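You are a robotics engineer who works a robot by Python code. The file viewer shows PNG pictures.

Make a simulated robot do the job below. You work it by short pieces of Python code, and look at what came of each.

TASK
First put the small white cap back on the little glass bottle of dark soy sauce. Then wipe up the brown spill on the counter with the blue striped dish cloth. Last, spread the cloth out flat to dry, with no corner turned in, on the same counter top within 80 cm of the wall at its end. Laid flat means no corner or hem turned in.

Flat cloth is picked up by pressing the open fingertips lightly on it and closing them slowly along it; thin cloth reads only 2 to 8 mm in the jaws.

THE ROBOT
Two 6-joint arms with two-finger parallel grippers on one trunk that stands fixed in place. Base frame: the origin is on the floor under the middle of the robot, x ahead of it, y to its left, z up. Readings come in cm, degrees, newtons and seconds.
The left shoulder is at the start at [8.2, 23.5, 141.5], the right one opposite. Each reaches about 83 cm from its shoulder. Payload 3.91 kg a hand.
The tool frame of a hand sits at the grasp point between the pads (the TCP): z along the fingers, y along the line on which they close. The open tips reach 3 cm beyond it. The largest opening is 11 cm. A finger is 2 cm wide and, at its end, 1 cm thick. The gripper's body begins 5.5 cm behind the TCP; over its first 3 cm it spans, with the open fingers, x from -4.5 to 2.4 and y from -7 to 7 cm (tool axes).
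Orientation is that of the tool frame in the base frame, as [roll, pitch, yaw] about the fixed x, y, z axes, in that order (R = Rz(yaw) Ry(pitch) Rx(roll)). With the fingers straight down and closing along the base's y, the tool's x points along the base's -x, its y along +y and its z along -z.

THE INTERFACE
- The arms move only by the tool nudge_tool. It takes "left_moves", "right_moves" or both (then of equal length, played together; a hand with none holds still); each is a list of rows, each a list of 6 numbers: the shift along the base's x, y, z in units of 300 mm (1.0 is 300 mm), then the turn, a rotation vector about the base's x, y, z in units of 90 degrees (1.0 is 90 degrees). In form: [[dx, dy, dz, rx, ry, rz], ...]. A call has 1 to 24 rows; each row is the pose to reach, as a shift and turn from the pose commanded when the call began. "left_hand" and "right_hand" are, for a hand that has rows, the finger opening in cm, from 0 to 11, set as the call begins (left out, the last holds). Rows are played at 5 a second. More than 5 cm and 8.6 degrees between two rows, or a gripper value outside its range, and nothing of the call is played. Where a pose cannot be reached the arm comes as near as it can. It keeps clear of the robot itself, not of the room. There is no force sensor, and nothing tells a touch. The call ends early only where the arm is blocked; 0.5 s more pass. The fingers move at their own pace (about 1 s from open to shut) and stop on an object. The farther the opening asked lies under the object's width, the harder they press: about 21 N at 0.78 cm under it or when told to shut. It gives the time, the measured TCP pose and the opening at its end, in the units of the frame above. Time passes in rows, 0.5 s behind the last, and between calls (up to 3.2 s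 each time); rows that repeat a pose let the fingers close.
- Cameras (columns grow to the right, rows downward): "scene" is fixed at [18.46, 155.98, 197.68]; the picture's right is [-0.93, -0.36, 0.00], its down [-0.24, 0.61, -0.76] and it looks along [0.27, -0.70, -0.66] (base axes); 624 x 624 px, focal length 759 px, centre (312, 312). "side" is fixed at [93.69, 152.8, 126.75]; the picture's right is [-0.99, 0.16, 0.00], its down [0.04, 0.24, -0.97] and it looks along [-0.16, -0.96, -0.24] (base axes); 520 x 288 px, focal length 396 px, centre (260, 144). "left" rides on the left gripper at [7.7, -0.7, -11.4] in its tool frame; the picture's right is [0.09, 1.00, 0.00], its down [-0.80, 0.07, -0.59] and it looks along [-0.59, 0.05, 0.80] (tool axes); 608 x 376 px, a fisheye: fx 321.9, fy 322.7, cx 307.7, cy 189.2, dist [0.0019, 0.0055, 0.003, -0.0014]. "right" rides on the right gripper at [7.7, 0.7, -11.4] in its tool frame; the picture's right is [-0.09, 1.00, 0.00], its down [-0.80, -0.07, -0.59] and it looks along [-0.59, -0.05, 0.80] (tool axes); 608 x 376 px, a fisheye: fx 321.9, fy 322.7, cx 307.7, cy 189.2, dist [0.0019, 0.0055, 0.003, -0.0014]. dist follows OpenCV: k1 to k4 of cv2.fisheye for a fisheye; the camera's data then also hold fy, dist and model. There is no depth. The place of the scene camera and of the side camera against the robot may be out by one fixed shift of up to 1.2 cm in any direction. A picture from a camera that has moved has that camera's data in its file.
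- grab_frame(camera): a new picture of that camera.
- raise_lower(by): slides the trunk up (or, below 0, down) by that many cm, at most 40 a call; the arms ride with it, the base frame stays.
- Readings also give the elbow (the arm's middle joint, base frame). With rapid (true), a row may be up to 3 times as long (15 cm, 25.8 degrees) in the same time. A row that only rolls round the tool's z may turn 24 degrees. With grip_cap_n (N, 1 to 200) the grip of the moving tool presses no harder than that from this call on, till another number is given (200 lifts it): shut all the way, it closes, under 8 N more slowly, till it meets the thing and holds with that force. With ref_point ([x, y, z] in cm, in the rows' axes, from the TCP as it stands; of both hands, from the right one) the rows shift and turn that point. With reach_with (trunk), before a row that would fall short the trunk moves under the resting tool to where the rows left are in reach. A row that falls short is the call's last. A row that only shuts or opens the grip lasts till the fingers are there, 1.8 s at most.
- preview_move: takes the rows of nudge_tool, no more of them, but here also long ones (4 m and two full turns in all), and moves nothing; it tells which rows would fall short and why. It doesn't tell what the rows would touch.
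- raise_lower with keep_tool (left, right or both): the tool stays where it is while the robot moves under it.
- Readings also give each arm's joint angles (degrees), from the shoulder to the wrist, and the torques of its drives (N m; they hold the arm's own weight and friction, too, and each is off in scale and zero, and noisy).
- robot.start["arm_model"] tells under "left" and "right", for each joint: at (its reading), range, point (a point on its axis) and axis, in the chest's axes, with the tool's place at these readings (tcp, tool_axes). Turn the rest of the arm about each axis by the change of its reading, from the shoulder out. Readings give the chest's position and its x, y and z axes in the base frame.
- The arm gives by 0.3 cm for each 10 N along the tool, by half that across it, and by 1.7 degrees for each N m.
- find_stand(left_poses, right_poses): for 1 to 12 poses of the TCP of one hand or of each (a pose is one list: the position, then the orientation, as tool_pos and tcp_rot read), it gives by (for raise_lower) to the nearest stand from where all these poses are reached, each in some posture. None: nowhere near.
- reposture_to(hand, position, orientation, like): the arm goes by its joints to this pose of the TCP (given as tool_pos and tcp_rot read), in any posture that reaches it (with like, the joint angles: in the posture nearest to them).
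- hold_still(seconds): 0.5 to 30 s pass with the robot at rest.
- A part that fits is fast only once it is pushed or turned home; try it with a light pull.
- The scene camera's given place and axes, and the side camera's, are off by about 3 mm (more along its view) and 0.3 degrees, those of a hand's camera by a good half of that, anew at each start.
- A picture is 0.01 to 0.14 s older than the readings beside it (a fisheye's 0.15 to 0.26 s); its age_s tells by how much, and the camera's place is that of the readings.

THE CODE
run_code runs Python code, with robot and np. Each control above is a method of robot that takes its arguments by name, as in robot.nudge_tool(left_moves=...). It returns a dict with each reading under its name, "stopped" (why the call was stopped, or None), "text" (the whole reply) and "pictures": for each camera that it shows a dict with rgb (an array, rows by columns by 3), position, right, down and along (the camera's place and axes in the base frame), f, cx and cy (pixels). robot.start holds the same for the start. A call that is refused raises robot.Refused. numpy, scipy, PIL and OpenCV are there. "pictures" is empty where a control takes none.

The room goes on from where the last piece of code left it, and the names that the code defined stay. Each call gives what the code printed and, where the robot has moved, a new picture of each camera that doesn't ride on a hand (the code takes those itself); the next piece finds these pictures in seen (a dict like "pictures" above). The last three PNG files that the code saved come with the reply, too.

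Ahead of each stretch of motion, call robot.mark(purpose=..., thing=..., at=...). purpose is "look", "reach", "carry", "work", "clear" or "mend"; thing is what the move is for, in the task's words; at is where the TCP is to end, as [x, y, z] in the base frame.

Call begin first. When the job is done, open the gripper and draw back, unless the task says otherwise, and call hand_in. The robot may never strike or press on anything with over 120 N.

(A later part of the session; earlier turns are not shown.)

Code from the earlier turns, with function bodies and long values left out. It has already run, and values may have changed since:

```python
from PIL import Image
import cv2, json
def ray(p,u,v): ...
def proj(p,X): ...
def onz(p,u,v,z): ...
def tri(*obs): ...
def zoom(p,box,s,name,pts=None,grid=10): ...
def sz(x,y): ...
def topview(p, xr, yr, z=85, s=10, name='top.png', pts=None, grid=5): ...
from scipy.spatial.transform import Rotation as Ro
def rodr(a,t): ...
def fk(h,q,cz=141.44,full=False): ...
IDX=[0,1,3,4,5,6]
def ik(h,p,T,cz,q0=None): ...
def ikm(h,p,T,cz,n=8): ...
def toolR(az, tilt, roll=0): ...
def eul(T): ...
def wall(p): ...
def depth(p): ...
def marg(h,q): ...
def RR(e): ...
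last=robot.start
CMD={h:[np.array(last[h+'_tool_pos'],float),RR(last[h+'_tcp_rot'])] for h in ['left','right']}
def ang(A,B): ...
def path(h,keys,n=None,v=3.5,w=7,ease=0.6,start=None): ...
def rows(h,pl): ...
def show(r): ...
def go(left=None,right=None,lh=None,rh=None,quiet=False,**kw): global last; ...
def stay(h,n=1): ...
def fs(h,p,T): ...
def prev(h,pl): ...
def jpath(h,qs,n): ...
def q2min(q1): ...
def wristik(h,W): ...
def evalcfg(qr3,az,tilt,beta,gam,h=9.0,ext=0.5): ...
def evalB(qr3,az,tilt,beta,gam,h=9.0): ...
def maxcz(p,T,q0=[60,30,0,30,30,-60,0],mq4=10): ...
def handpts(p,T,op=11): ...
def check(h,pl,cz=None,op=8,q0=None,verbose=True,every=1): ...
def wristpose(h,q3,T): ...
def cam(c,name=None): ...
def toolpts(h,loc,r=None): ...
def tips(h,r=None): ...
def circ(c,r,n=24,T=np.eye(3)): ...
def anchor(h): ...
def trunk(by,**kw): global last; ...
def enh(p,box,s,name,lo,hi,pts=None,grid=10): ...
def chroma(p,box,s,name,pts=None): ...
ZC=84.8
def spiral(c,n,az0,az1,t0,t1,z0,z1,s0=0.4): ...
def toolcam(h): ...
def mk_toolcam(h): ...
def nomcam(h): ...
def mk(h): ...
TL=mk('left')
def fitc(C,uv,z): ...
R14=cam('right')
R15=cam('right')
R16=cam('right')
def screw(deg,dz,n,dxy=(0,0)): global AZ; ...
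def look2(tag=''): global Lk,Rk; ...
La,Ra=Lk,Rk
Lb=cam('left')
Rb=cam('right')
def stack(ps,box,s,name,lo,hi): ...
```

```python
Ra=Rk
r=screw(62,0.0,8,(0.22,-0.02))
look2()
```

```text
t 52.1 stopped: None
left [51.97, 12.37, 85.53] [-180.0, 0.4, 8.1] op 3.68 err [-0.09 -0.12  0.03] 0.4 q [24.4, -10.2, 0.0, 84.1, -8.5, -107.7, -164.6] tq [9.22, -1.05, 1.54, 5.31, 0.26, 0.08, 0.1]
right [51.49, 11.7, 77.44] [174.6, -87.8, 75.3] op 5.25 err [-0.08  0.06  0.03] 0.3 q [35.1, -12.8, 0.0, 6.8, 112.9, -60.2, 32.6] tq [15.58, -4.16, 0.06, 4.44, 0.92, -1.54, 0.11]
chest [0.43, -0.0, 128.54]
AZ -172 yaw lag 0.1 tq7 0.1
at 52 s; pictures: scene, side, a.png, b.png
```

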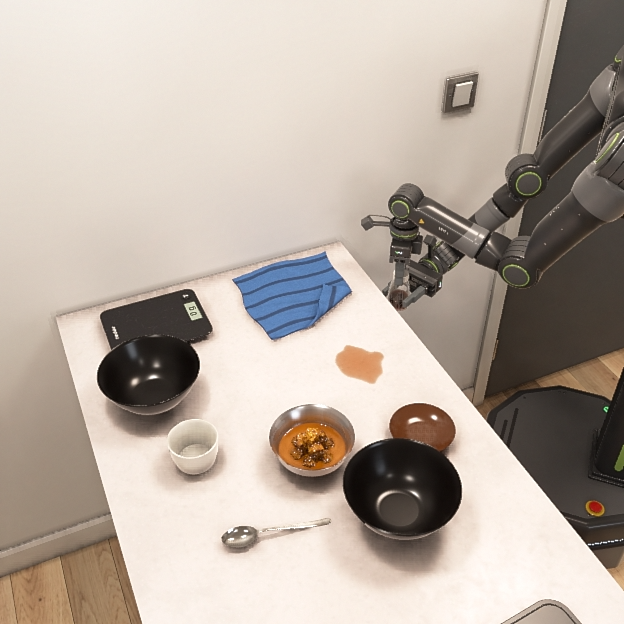

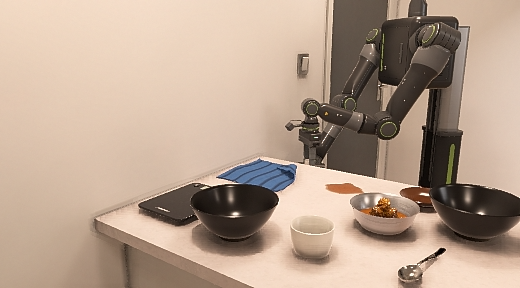

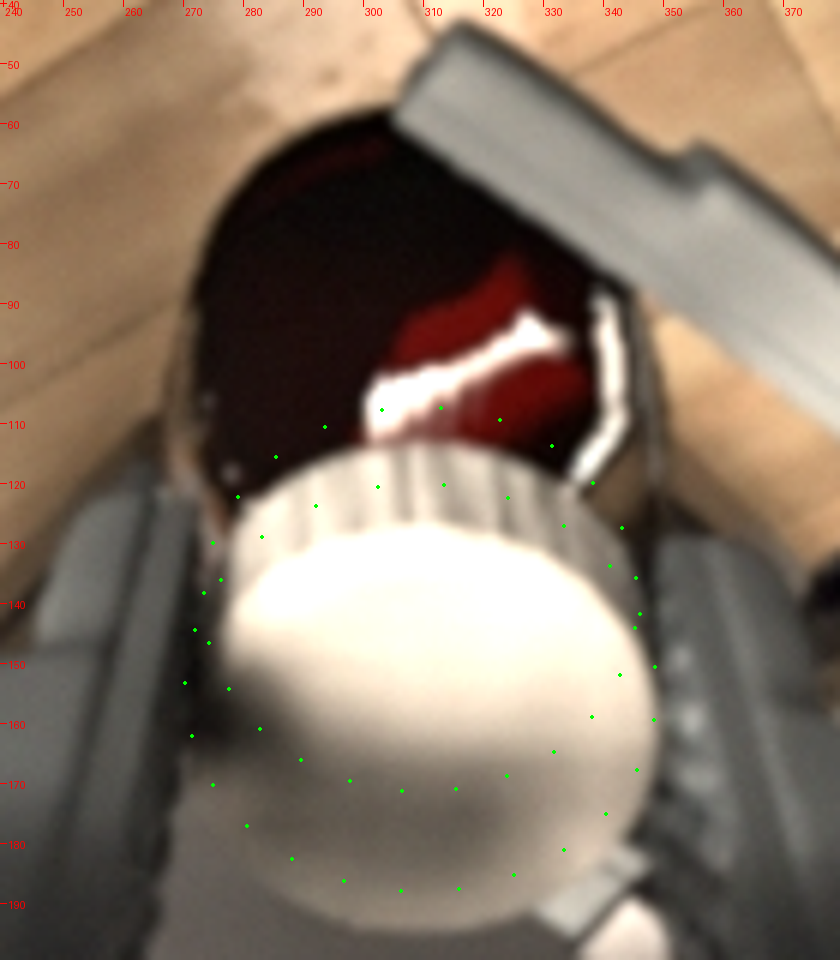

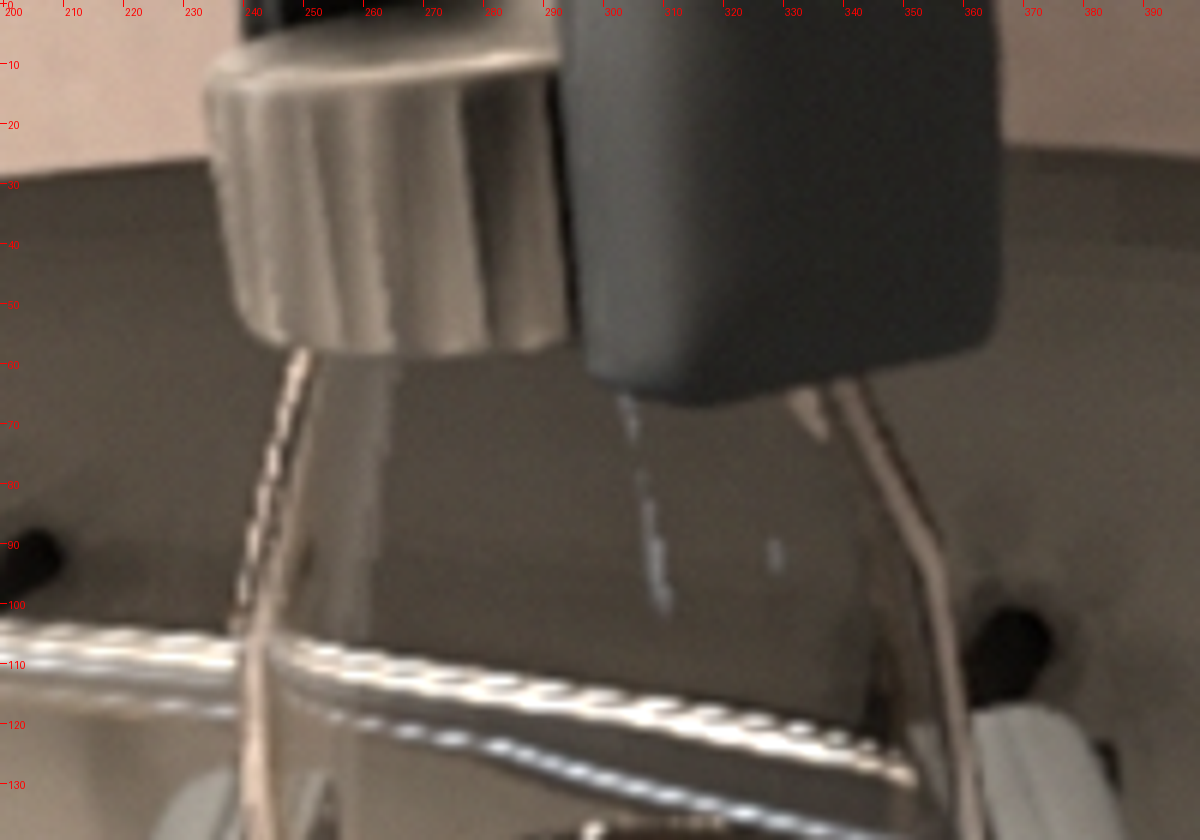

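```python
Rb=Rk
robot.mark(purpose='work',thing='small white cap',at=[52.0,12.4,86.1])
r=screw(0,-0.6,2)
look2()
```

```text
t 52.9 stopped: None
left [51.99, 12.39, 85.97] [-180.0, 0.4, 8.0] op 3.68 err [-0.07 -0.1  -0.13] 0.4 q [24.6, -10.2, 0.0, 84.7, -8.5, -108.6, -164.7] tq [10.45, -1.42, 1.65, 6.22, 0.29, -0.12, 0.21]
right [51.44, 11.67, 77.43] [-177.6, -87.9, 67.7] op 5.25 err [-0.13  0.03  0.02] 0.2 q [35.3, -12.7, 0.0, 6.7, 112.8, -60.4, 33.0] tq [13.71, -3.63, 0.17, 3.58, 0.75, -0.96, 0.0]
chest [0.46, -0.01, 128.54]
AZ -172 yaw lag 0.0 tq7 0.21
at 53 s; pictures: scene, side, a.png, b.png
```

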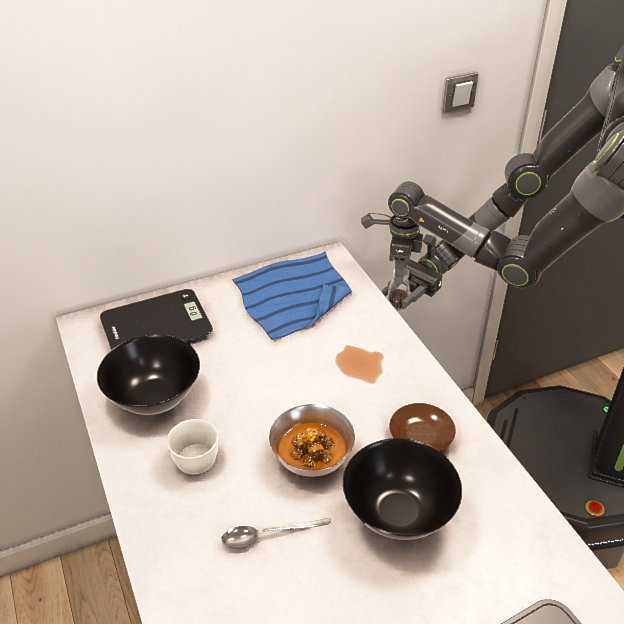

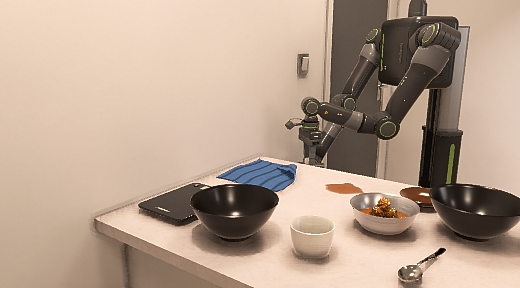

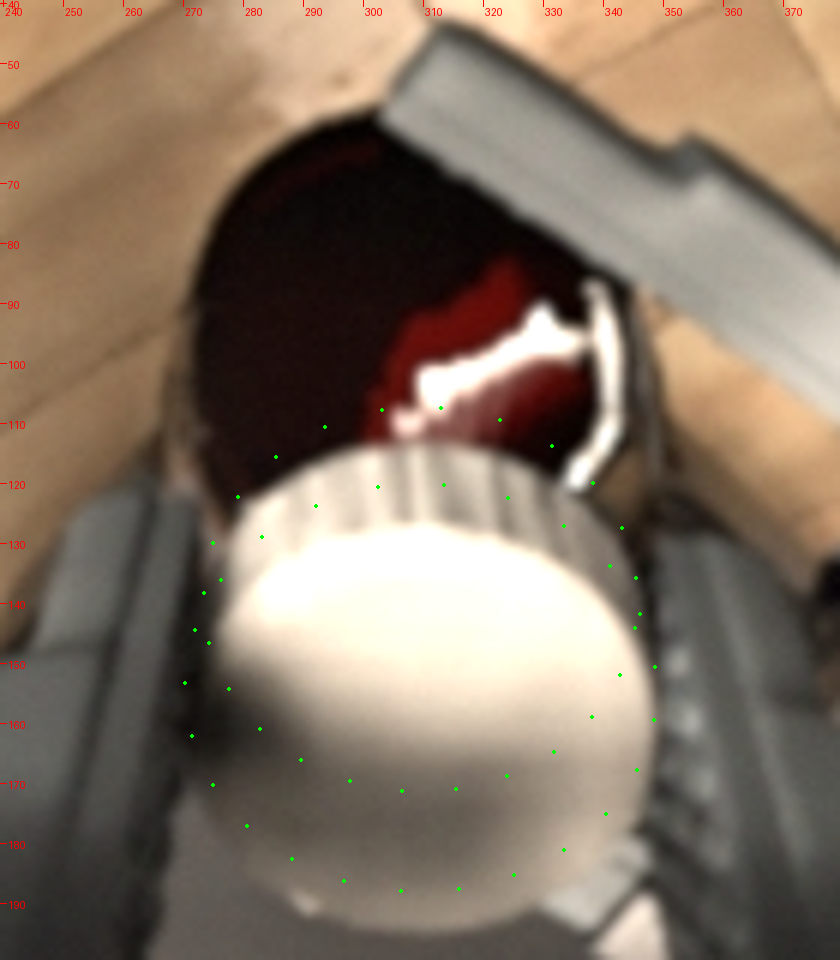

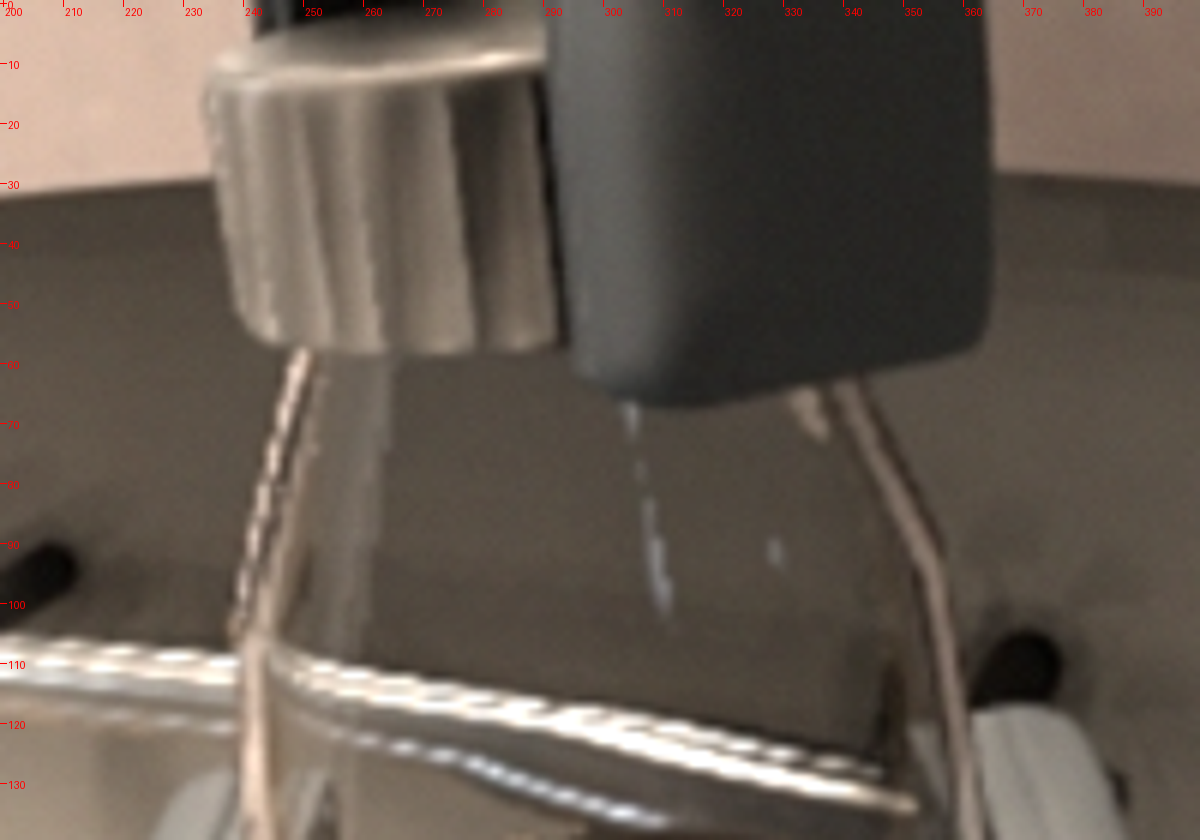

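```python
r=screw(0,-0.5,2)
look2()
```

```text
t 53.7 stopped: None
left [51.97, 12.53, 86.52] [-180.0, 0.4, 8.0] op 3.68 err [-0.09  0.04 -0.08] 0.4 q [24.8, -10.2, 0.0, 85.6, -8.5, -109.6, -164.7] tq [9.87, -1.69, 1.5, 5.87, 0.15, 0.09, 0.24]
right [51.42, 11.67, 77.4] [-177.1, -87.8, 67.3] op 5.25 err [-0.15  0.03 -0.01] 0.3 q [35.3, -12.7, 0.0, 6.7, 112.8, -60.4, 33.0] tq [13.79, -4.27, -0.02, 3.96, 0.81, -0.93, 0.02]
chest [0.46, -0.0, 128.54]
AZ -172 yaw lag 0.0 tq7 0.24
at 54 s; pictures: scene, side, a.png, b.png
```

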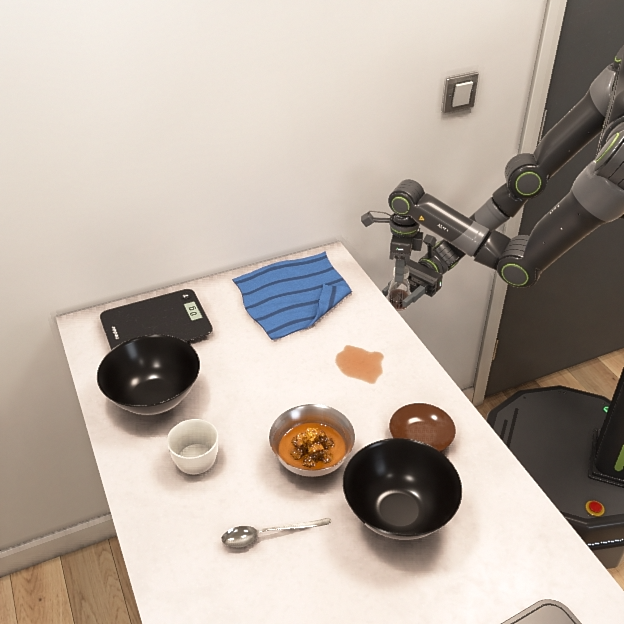

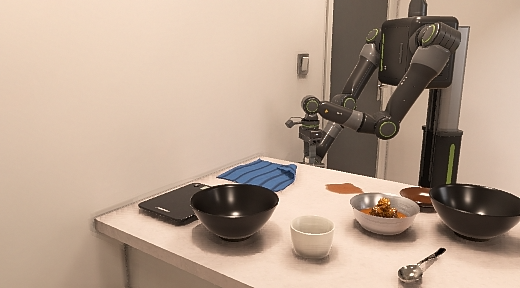

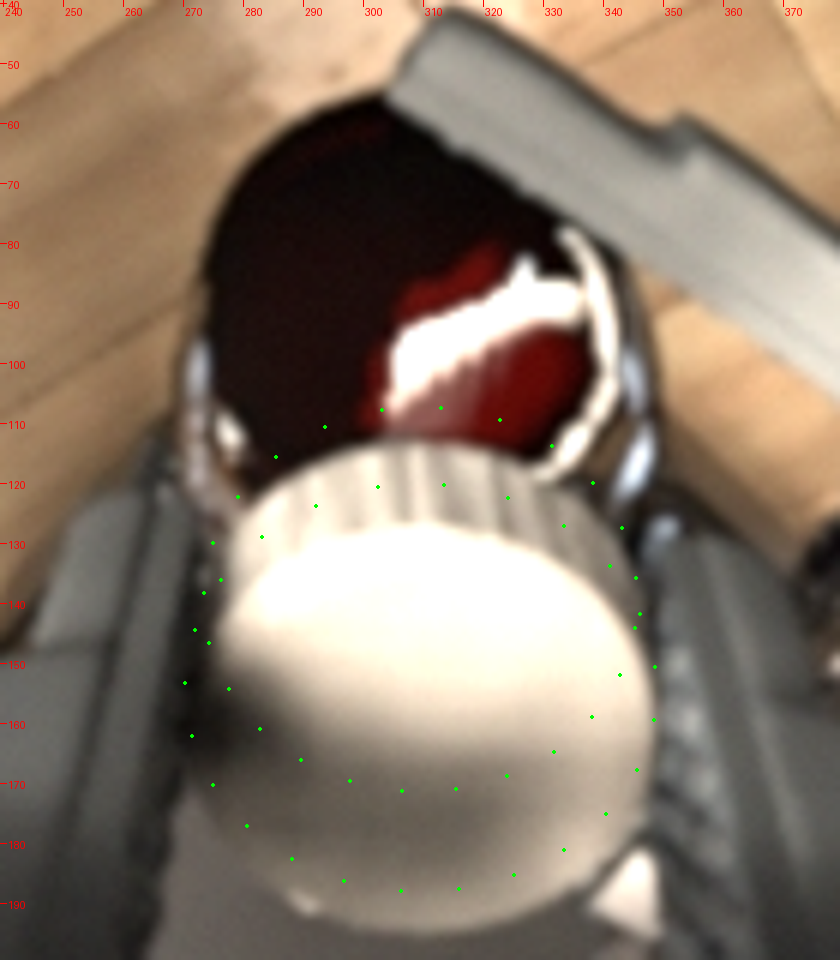

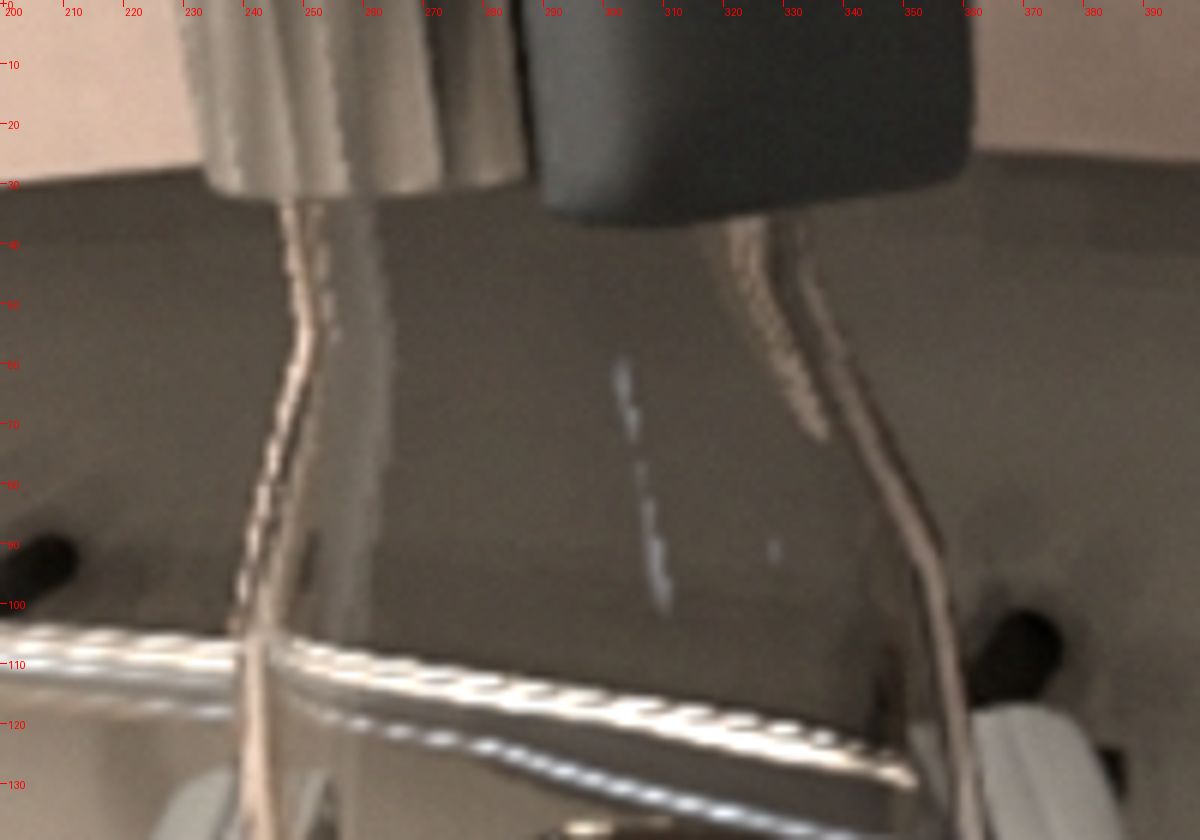

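```python
Rup=Rk
def bgshift(p,ref):
    out=[]
    for box in [(365,10,470,130),(60,30,200,130)]:
        x0,y0,x1,y1=box
        a=cv2.cvtColor(ref['rgb'],cv2.COLOR_RGB2GRAY)[y0:y1,x0:x1].astype(np.float32); b=cv2.cvtColor(p['rgb'],cv2.COLOR_RGB2GRAY)[y0:y1,x0:x1].astype(np.float32)
        M=np.eye(2,3,dtype=np.float32)
        try: cv2.findTransformECC(a,b,M,cv2.MOTION_TRANSLATION,(3,100,1e-5),None,5); out.append(M[:,2].round(2).tolist())
        except Exception as e: out.append(None)
    return out
for n_,p in [('R15',R15),('R16',R16),('-110',Ra),('-172',Rb),('up',Rup)]: print(n_,bgshift(p,R14))
robot.mark(purpose='work',thing='small white cap',at=[52.0,12.4,85.0])
r=screw(0,0.75,3,(0.03,0.0)); Rp0=cam('right'); print(CMD['left'][0],bgshift(Rp0,R14))
r=screw(0,0.95,4); Rp1=cam('right'); print(CMD['left'][0],bgshift(Rp1,R14))
stack([Rb,Rp0,Rp1],(200,0,400,75),6,'b.png',0,160)
Lk=cam('left'); enh(Lk,(240,40,380,200),6,'a.png',0,200,pts=proj(TL,np.r_[circ([0,0,3.25],1.87),circ([0,0,1.7],1.87)]))
```

```text
R15 [[-0.05999999865889549, 0.03999999910593033], [0.019999999552965164, 0.009999999776482582]]
R16 [[-0.2800000011920929, 0.09000000357627869], [-0.05999999865889549, 0.03999999910593033]]
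-110 [[0.28999999165534973, -1.1100000143051147], [-3.2200000286102295, -0.15000000596046448]]
-172 [[-0.009999999776482582, -0.5099999904632568], [-3.0399999618530273, -0.5699999928474426]]
up [[-0.10000000149011612, 0.11999999731779099], [0.009999999776482582, 0.029999999329447746]]
t 54.6 stopped: None
left [51.99, 12.53, 85.82] [-180.0, 0.4, 8.0] op 3.68 err [-0.1   0.04 -0.03] 0.4 q [24.5, -10.1, 0.0, 84.4, -8.4, -108.2, -164.6] tq [9.79, -2.01, 1.61, 6.32, 0.16, 0.13, 0.18]
right [51.42, 11.67, 77.41] [-177.3, -87.9, 67.4] op 5.25 err [-0.15  0.03  0.  ] 0.2 q [35.3, -12.7, 0.0, 6.7, 112.8, -60.4, 33.0] tq [13.98, -4.55, -0.06, 4.2, 0.78, -1.02, -0.06]
chest [0.45, -0.01, 128.54]
AZ -172 yaw lag 0.0 tq7 0.18
[52.09 12.49 85.85] [[0.0, 0.07999999821186066], [-0.029999999329447746, 0.009999999776482582]]
t 55.7 stopped: None
left [52.06, 12.56, 85.23] [179.9, 0.5, 7.9] op 3.68 err [-0.03  0.07  0.33] 0.5 q [24.5, -10.1, 0.0, 83.6, -8.2, -107.5, -164.5] tq [7.1, -0.8, 1.78, 2.83, 0.07, 0.89, 0.17]
right [51.42, 11.56, 77.34] [-175.4, -87.3, 65.2] op 5.25 err [-0.15 -0.08 -0.07] 0.8 q [35.2, -12.7, 0.0, 6.5, 112.7, -60.1, 33.0] tq [18.14, -8.37, 0.49, 6.01, 1.43, -2.95, -0.01]
chest [0.46, -0.01, 128.54]
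AZ -172 yaw lag -0.1 tq7 0.17
[52.09 12.49 84.9 ] [[-0.7400000095367432, -3.369999885559082], [-0.6399999856948853, -2.4700000286102295]]
at 56 s; pictures: scene, side, b.png, a.png
```

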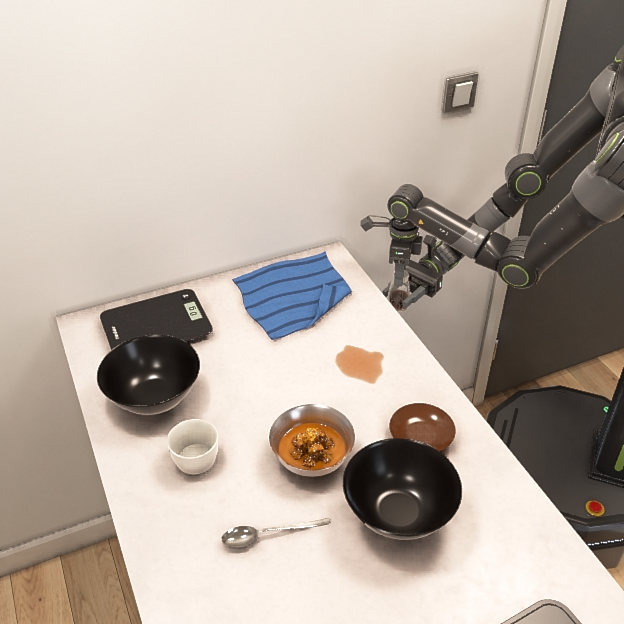

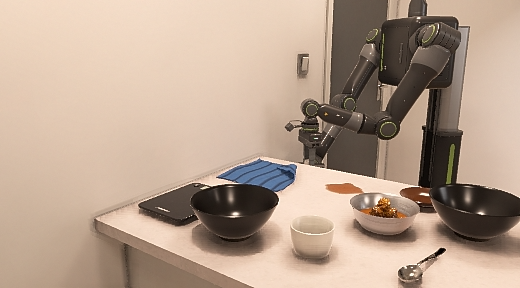

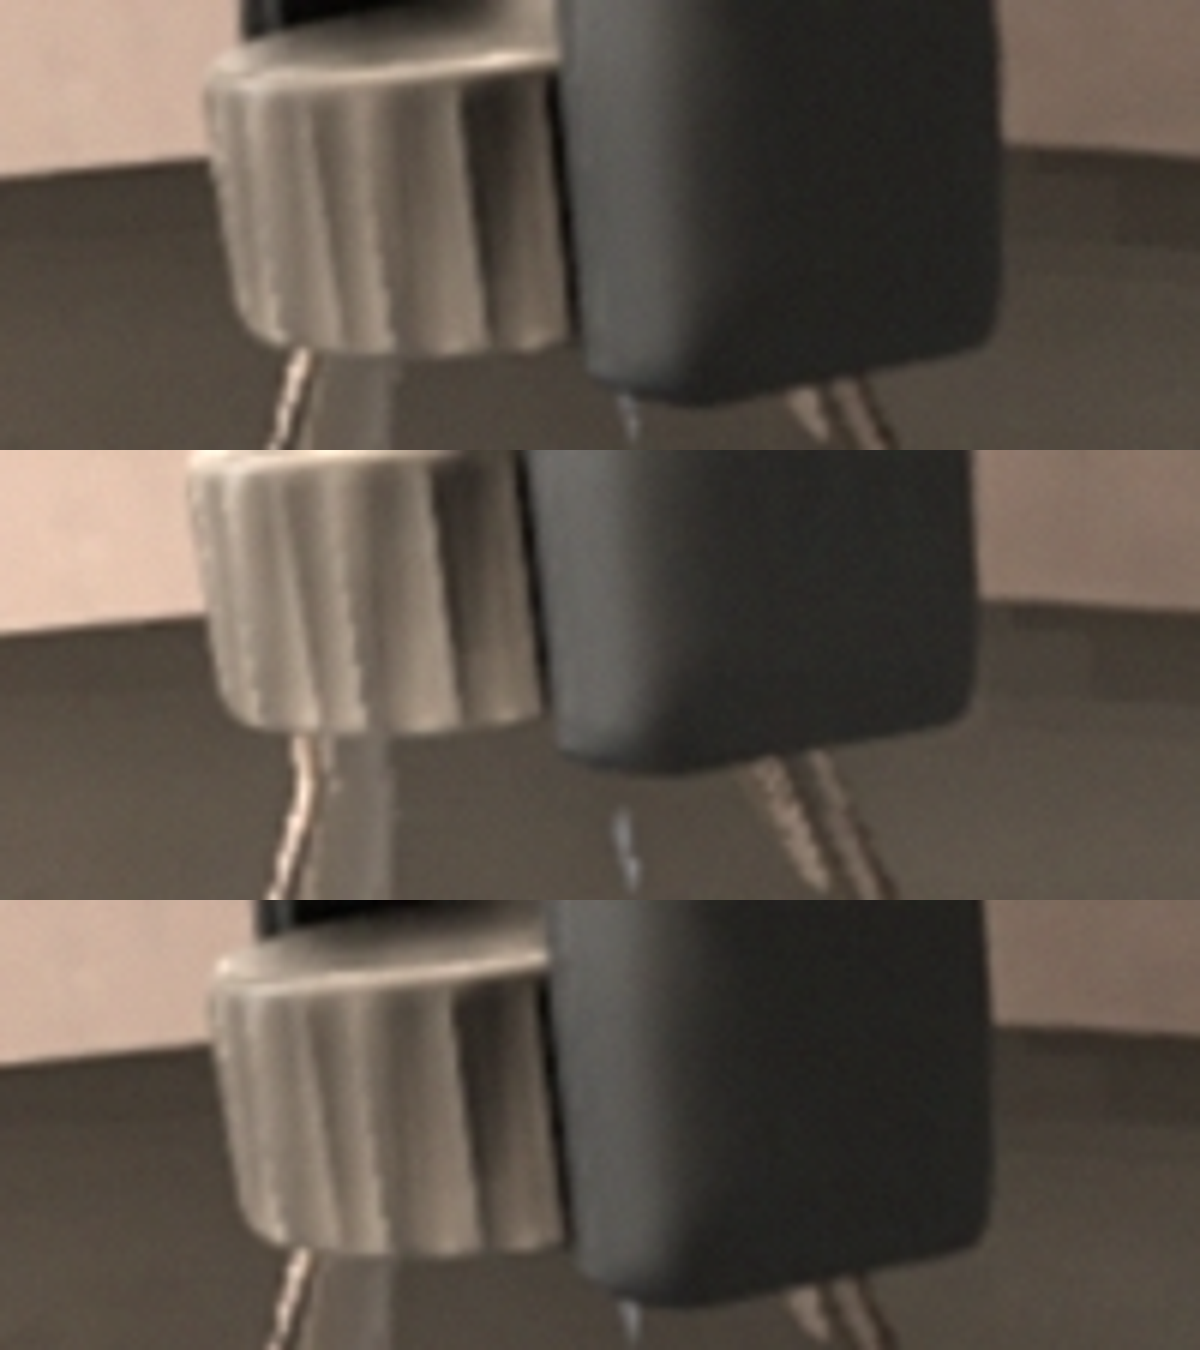

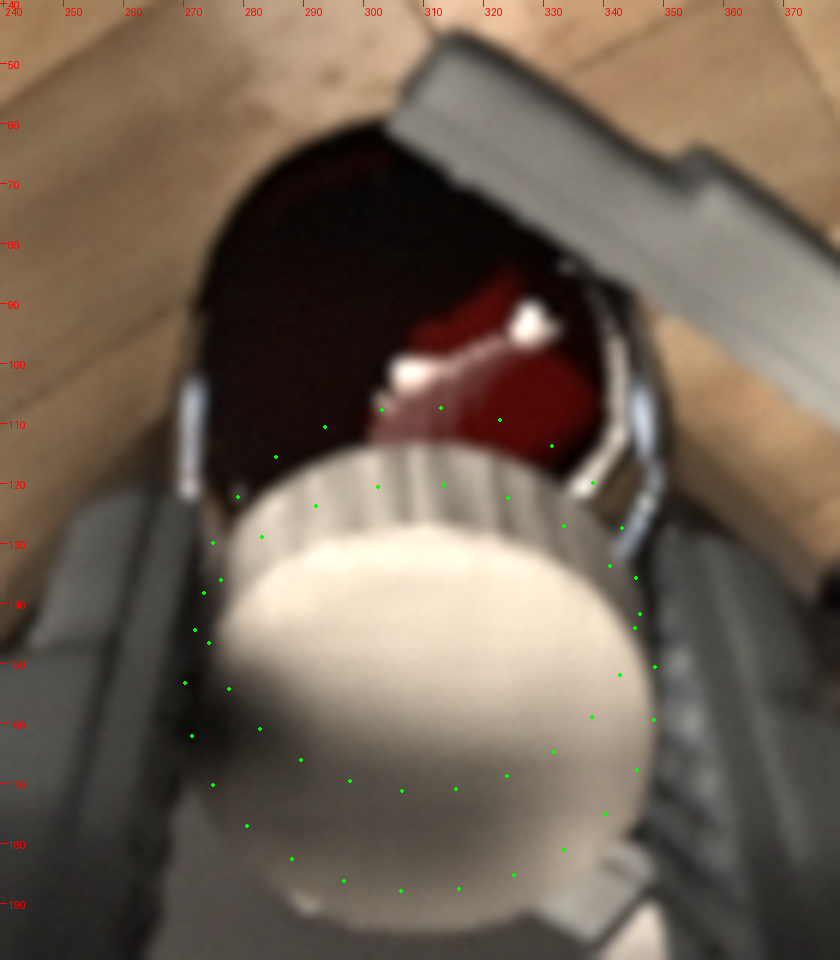

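```python
Rp2=cam('right'); print(bgshift(Rp2,R14))
p0=CMD['left'][0].copy(); T0=CMD['left'][1]
r=go(left=[(p0+[0,0,0.3],T0),(p0+[0,0,0.6],T0)]+[(p0+[0,0,0.88],T0)]*4)
Rp3=cam('right'); print(CMD['left'][0],bgshift(Rp3,R14))
stack([Rp2,Rp3],(200,0,400,75),6,'b.png',0,160)
```

```text
[[-0.7200000286102295, -3.3299999237060547], [-0.6299999952316284, -2.440000057220459]]
t 57.0 stopped: None
left [52.07, 12.5, 85.63] [-179.8, 0.1, 8.1] op 3.68 err [-0.02  0.01 -0.15] 0.2 q [24.4, -10.2, 0.0, 84.2, -8.7, -107.8, -164.6] tq [11.12, -1.11, 1.42, 6.81, 0.28, -0.54, 0.19]
right [51.48, 11.82, 77.48] [178.1, -87.8, 72.0] op 5.25 err [-0.09  0.18  0.07] 0.2 q [35.3, -12.8, 0.0, 6.7, 112.8, -60.3, 32.9] tq [13.31, -2.52, 0.44, 2.84, 0.68, -0.24, 0.15]
chest [0.46, -0.01, 128.54]
[52.09 12.49 85.78] [[0.10000000149011612, 1.340000033378601], [-0.47999998927116394, 0.3100000023841858]]
at 57 s; pictures: scene, side, b.png
```

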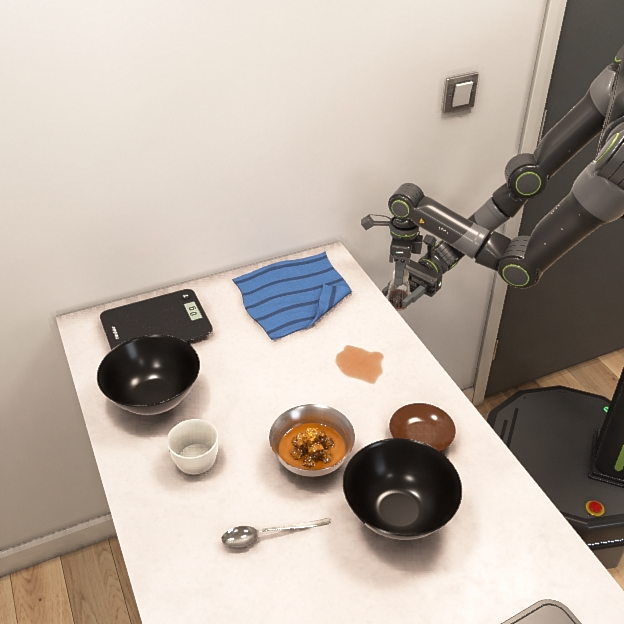

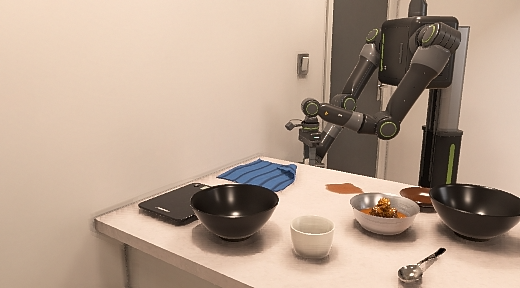

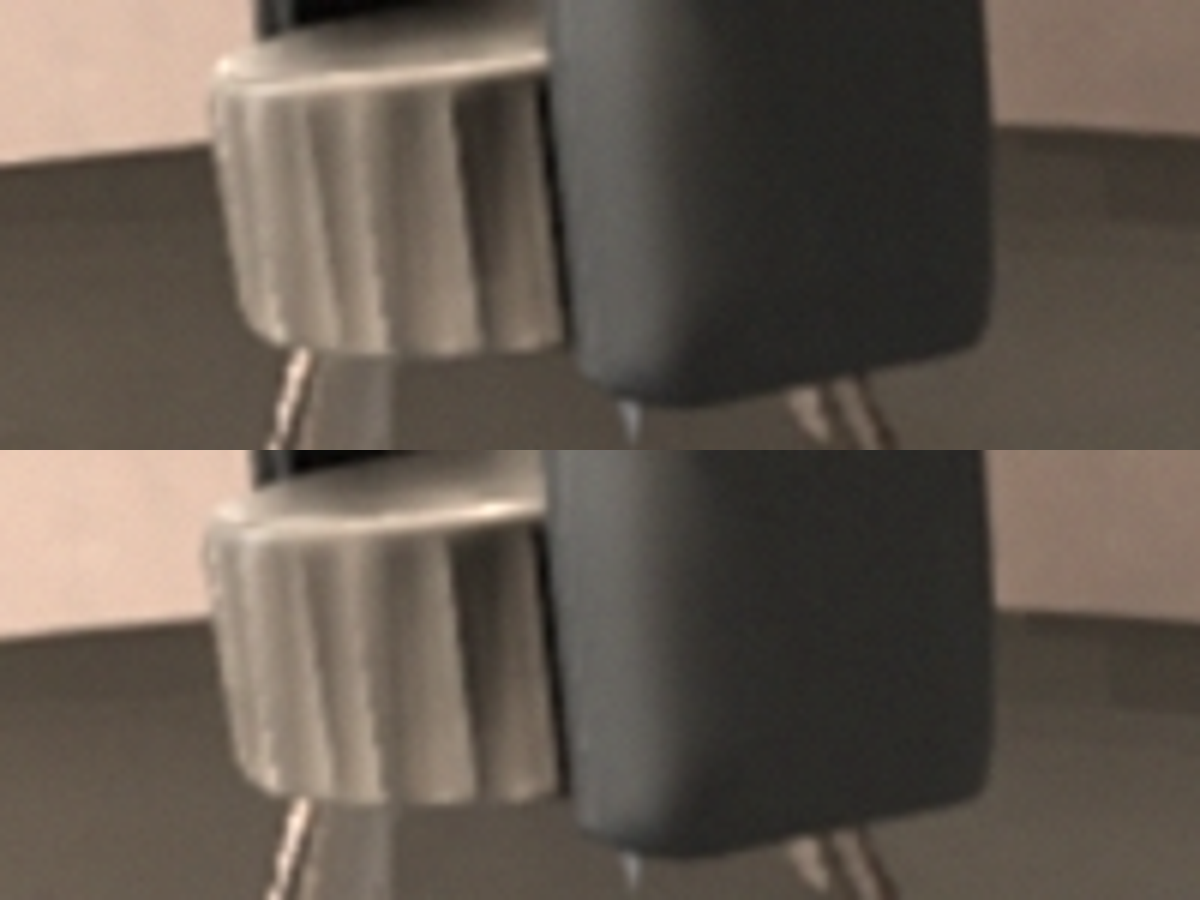

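```python
def jac(h,r=None):
    r=r or last
    q=np.array(r[h+'_joint angles'],float); c=r['chest position'][2]; p,T=fk(h,q,c); J=np.zeros((6,6))
    for k,i in enumerate(IDX):
        d=q.copy(); d[i]+=0.1; p2,T2=fk(h,d,c)
        J[:3,k]=(p2-p)/100/np.radians(0.1); J[3:,k]=Ro.from_matrix(T2@T.T).as_rotvec()/np.radians(0.1)
    return J,p
sig=np.array([.3,.3,.25,.07,.07,.04])
def wrench(h,tq,base,at):
    J,p=jac(h); dt=(np.array(tq)-np.array(base))[IDX]
    rr=(np.array(at)-p)/100
    A=np.array([J[:3,k]+np.cross(J[3:,k],rr) for k in range(6)])
    A=np.c_[A,J[3:].T]
    return A/sig[:,None],dt/sig
bL=[9.8,-1.7,1.55,6.15,0.23,0.09,0.2]; bR=[13.9,-4.25,0,3.9,0.74,-0.97,0.0]
def both(tl,tr):
    at=np.array([51.8,12.5,83.7])
    A1,d1=wrench('left',tl,bL,at); A2,d2=wrench('right',tr,bR,at)
    A=np.r_[A1,-A2]; d=np.r_[d1,d2]
    x=np.linalg.lstsq(A,d,rcond=None)[0]; sd=np.sqrt(np.diag(np.linalg.inv(A.T@A)))
    return x.round(2),sd.round(2)
print('force of left on cap / moment')
print('pull',both(last['left_joint torques'],last['right_joint torques']))
for k in range(3):
    pass
print('press',both([7.1,-0.8,1.78,2.83,0.07,0.89,0.17],[18.14,-8.37,0.49,6.01,1.43,-2.95,-0.01]))
print('az70',both([8.02,-1.7,1.24,5.02,0.15,0.22,0.11],[16.39,-5.86,-0.07,5.35,1.17,-1.98,-0.07]))
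print('az-172',both([9.22,-1.05,1.54,5.31,0.26,0.08,0.1],[15.58,-4.16,0.06,4.44,0.92,-1.54,0.11]))
print('az160',both([8.74,-1.24,1.75,5.5,0.21,0.25,0.23],[15.32,-4.4,0.18,4.21,0.8,-1.33,-0.03]))
print('popped',both([10.45,-1.42,1.65,6.22,0.29,-0.12,0.21],[13.71,-3.63,0.17,3.58,0.75,-0.96,0.0]))
```

```text
force of left on cap / moment
pull (array([-2.02,  0.98,  4.32, -0.17,  0.1 , -0.05]), array([0.23, 0.31, 0.36, 0.07, 0.05, 0.04]))
press (array([  2.57,  -0.84, -11.88,   0.24,  -0.3 ,  -0.01]), array([0.23, 0.31, 0.36, 0.07, 0.05, 0.04]))
az70 (array([ 0.58, -0.08, -5.62,  0.05, -0.02, -0.07]), array([0.23, 0.31, 0.36, 0.07, 0.05, 0.04]))
az-172 (array([-0.08,  0.71, -2.41, -0.1 , -0.04, -0.13]), array([0.23, 0.31, 0.36, 0.07, 0.05, 0.04]))
az160 (array([ 0.41, -0.08, -2.49,  0.1 , -0.04,  0.01]), array([0.23, 0.31, 0.36, 0.07, 0.05, 0.04]))
popped (array([-0.19,  0.74,  1.31, -0.2 ,  0.13, -0.01]), array([0.23, 0.31, 0.36, 0.07, 0.05, 0.04]))
at 57 s; pictures: none, as the robot has not moved
```

```python
robot.mark(purpose='carry',thing='little glass bottle of soy sauce',at=[36.8,44.1,96.4])
p0=CMD['left'][0].copy(); T0=CMD['left'][1]
r=go(left=[(p0+[0.05,-0.02,-0.2],T0)],quiet=True)
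r=go(right=stay('right',4),rh=8.5)
Rq=cam('right'); Lq=cam('left')
zoom(Rq,(150,0,470,240),3,'a.png')
enh(Lq,(240,40,380,200),5,'b.png',0,200)
```

```text
t 59.2 stopped: None
left [51.97, 12.44, 85.53] [179.9, 0.2, 8.0] op 3.68 err [-0.17 -0.03 -0.05] 0.2 q [24.5, -10.2, 0.0, 83.9, -8.4, -107.6, -164.5] tq [10.52, -1.69, 1.57, 6.75, 0.25, -0.02, 0.15]
right [51.51, 11.7, 77.43] [174.2, -87.8, 75.7] op 8.55 err [-0.06  0.06  0.02] 0.3 q [35.2, -12.8, 0.0, 7.0, 112.8, -60.3, 32.8] tq [13.27, -4.07, 0.08, 3.42, 0.56, -0.72, 0.0]
chest [0.45, -0.01, 128.54]
at 59 s; pictures: scene, side, a.png, b.png
```

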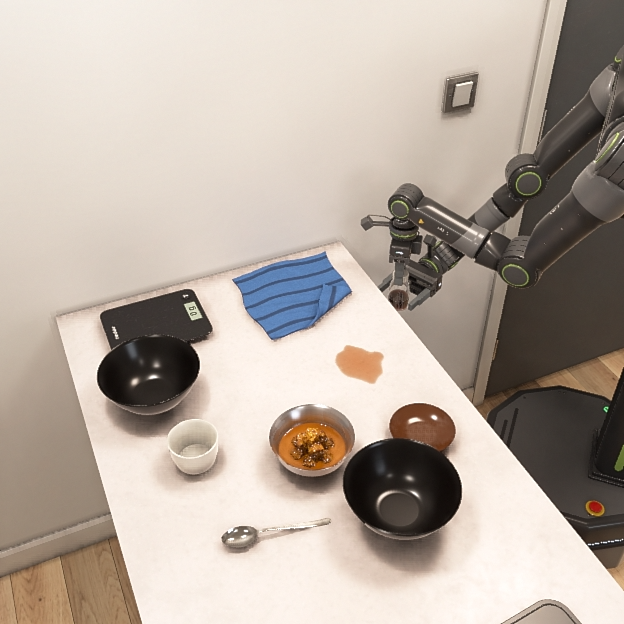

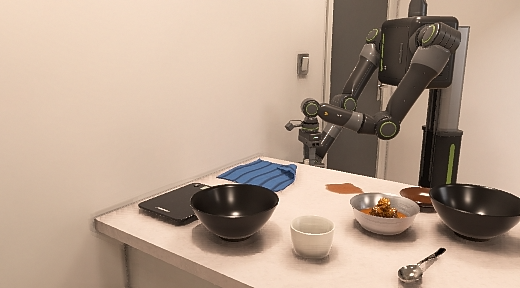

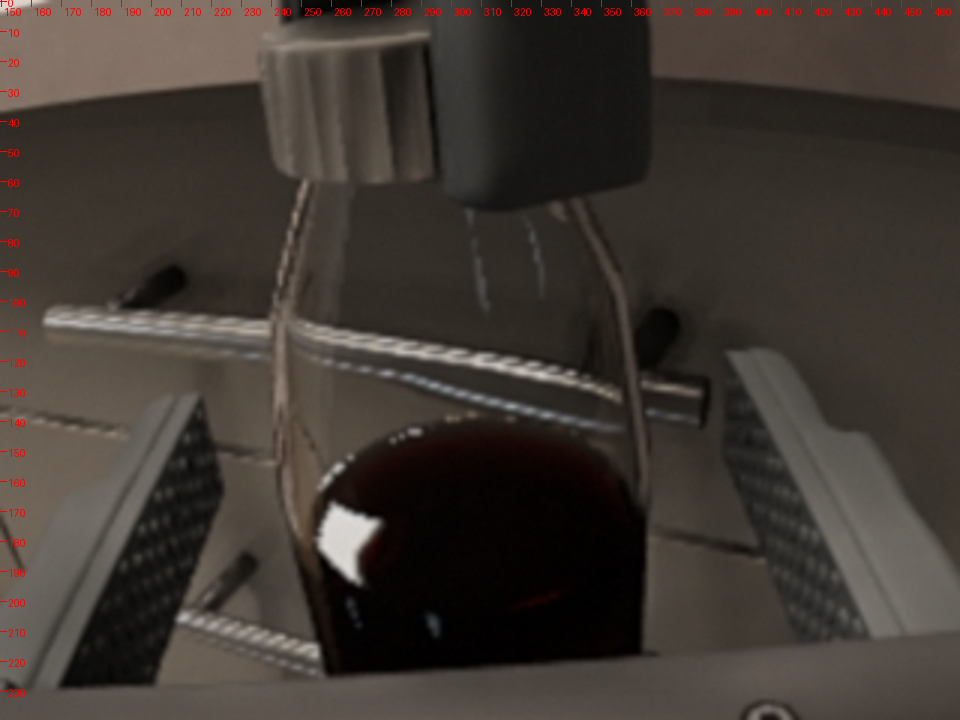

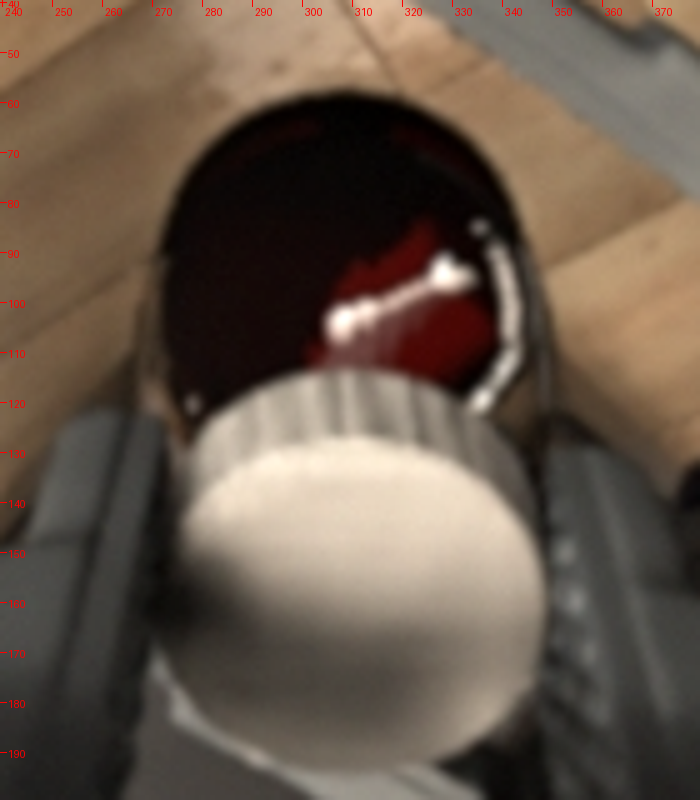

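```python
r=trunk(13)
T0=CMD['left'][1]; p0=CMD['left'][0].copy()
BH=np.array([36.6,44.0]); dn=np.array([BH[0]+0.35,BH[1]+0.04,96.35])
pl=path('left',[(p0+[1.5,4.3,0.1],T0),([53.4,21.5,98.9],T0),([46.5,33,99.2],T0),(dn+[1.5,-1.7,2.2],T0),(dn+[0,0,0.8],T0)],n=24)
check('left',pl,op=4,every=4); t=prev('left',pl); print(t)
if t.startswith('every'):
    r=go(left=pl)
Lq=cam('left'); Rq=cam('right')
zoom(Lq,(200,0,420,230),4,'a.png',pts=proj(Lq,circ([BH[0],BH[1],ZC],2.65)))
zoom(Rq,(60,0,200,140),7,'b.png')
```

```text
t 61.3 stopped: None
left [52.0, 12.58, 98.44] [179.9, 0.2, 8.0] op 3.68 err [-0.14  0.11 -0.14] 0.2 q [24.4, -10.2, 0.0, 84.0, -8.5, -107.7, -164.6] tq [11.25, -1.61, 1.45, 7.15, 0.27, -0.11, 0.18]
right [51.5, 11.71, 90.34] [174.6, -87.9, 75.4] op 8.55 err [-0.07  0.07 -0.07] 0.2 q [35.5, -12.7, 0.0, 6.2, 113.1, -60.6, 32.3] tq [13.65, -3.95, 0.02, 3.19, 0.67, -0.78, 0.02]
chest [0.73, 0.1, 141.42]
0 [52.4 12.9 98.6] [  25.  -10.    0.   84.   -8. -108. -165.] e0.00 m7 q2m 2.5 wall hand 9.2 wrist 16.5 depth 1.4 zmin 95.6 elb [ 24.  17. 110.] step 0.5 0.0
4 [53.6 19.  98.8] [  26.   -1.    0.   84.    1. -109. -165.] e0.00 m6 q2m 11.8 wall hand 12.7 wrist 20.0 depth 6.6 zmin 95.8 elb [ 26.  22. 110.] step 1.8 0.0
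8 [52.1 25.4 99. ] [  23.    8.    0.   88.    9. -110. -166.] e0.00 m5 q2m 19.7 wall hand 18.3 wrist 25.6 depth 10.1 zmin 96.0 elb [ 24.  28. 110.] step 1.7 0.0
12 [47.8 31.3 99.2] [  15.   17.    0.   97.   18. -111. -166.] e0.00 m4 q2m 28.4 wall hand 25.5 wrist 32.8 depth 11.2 zmin 96.2 elb [ 20.  34. 109.] step 1.8 0.0
16 [43.4 36.8 99.1] [   8.   27.    0.  102.   29. -109. -164.] e0.00 m6 q2m 39.2 wall hand 32.5 wrist 39.8 depth 12.0 zmin 96.1 elb [ 15.  40. 111.] step 1.8 0.0
20 [38.8 41.9 98.6] [  -0.   38.    0.  105.   39. -101. -163.] e0.00 m14 q2m 49.8 wall hand 39.4 wrist 46.7 depth 12.4 zmin 95.6 elb [ 10.  45. 113.] step 1.7 0.0
23 [37.  44.  97.1] [  -4.   41.    0.  104.   41.  -96. -164.] e0.00 m19 q2m 52.7 wall hand 42.2 wrist 49.5 depth 12.5 zmin 94.1 elb [  8.  47. 114.] step 0.4 0.0
every row is in reach
t 67.5 stopped: None
left [36.96, 44.02, 97.06] [179.8, 0.2, 8.0] op 3.68 err [ 0.01 -0.02 -0.09] 0.3 q [-3.9, 40.6, 0.0, 102.8, 40.8, -96.0, -164.6] tq [3.85, 7.12, 1.43, 5.15, 0.17, -0.14, 0.25]
right [51.66, 11.67, 90.49] [173.5, -87.8, 76.4] op 8.55 err [0.09 0.03 0.08] 0.3 q [35.1, -12.7, 0.0, 7.1, 112.7, -60.5, 33.0] tq [13.39, -4.03, -0.03, 3.29, 0.56, -0.75, 0.01]
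chest [0.61, 0.2, 141.34]
at 67 s; pictures: scene, side, a.png, b.png
```

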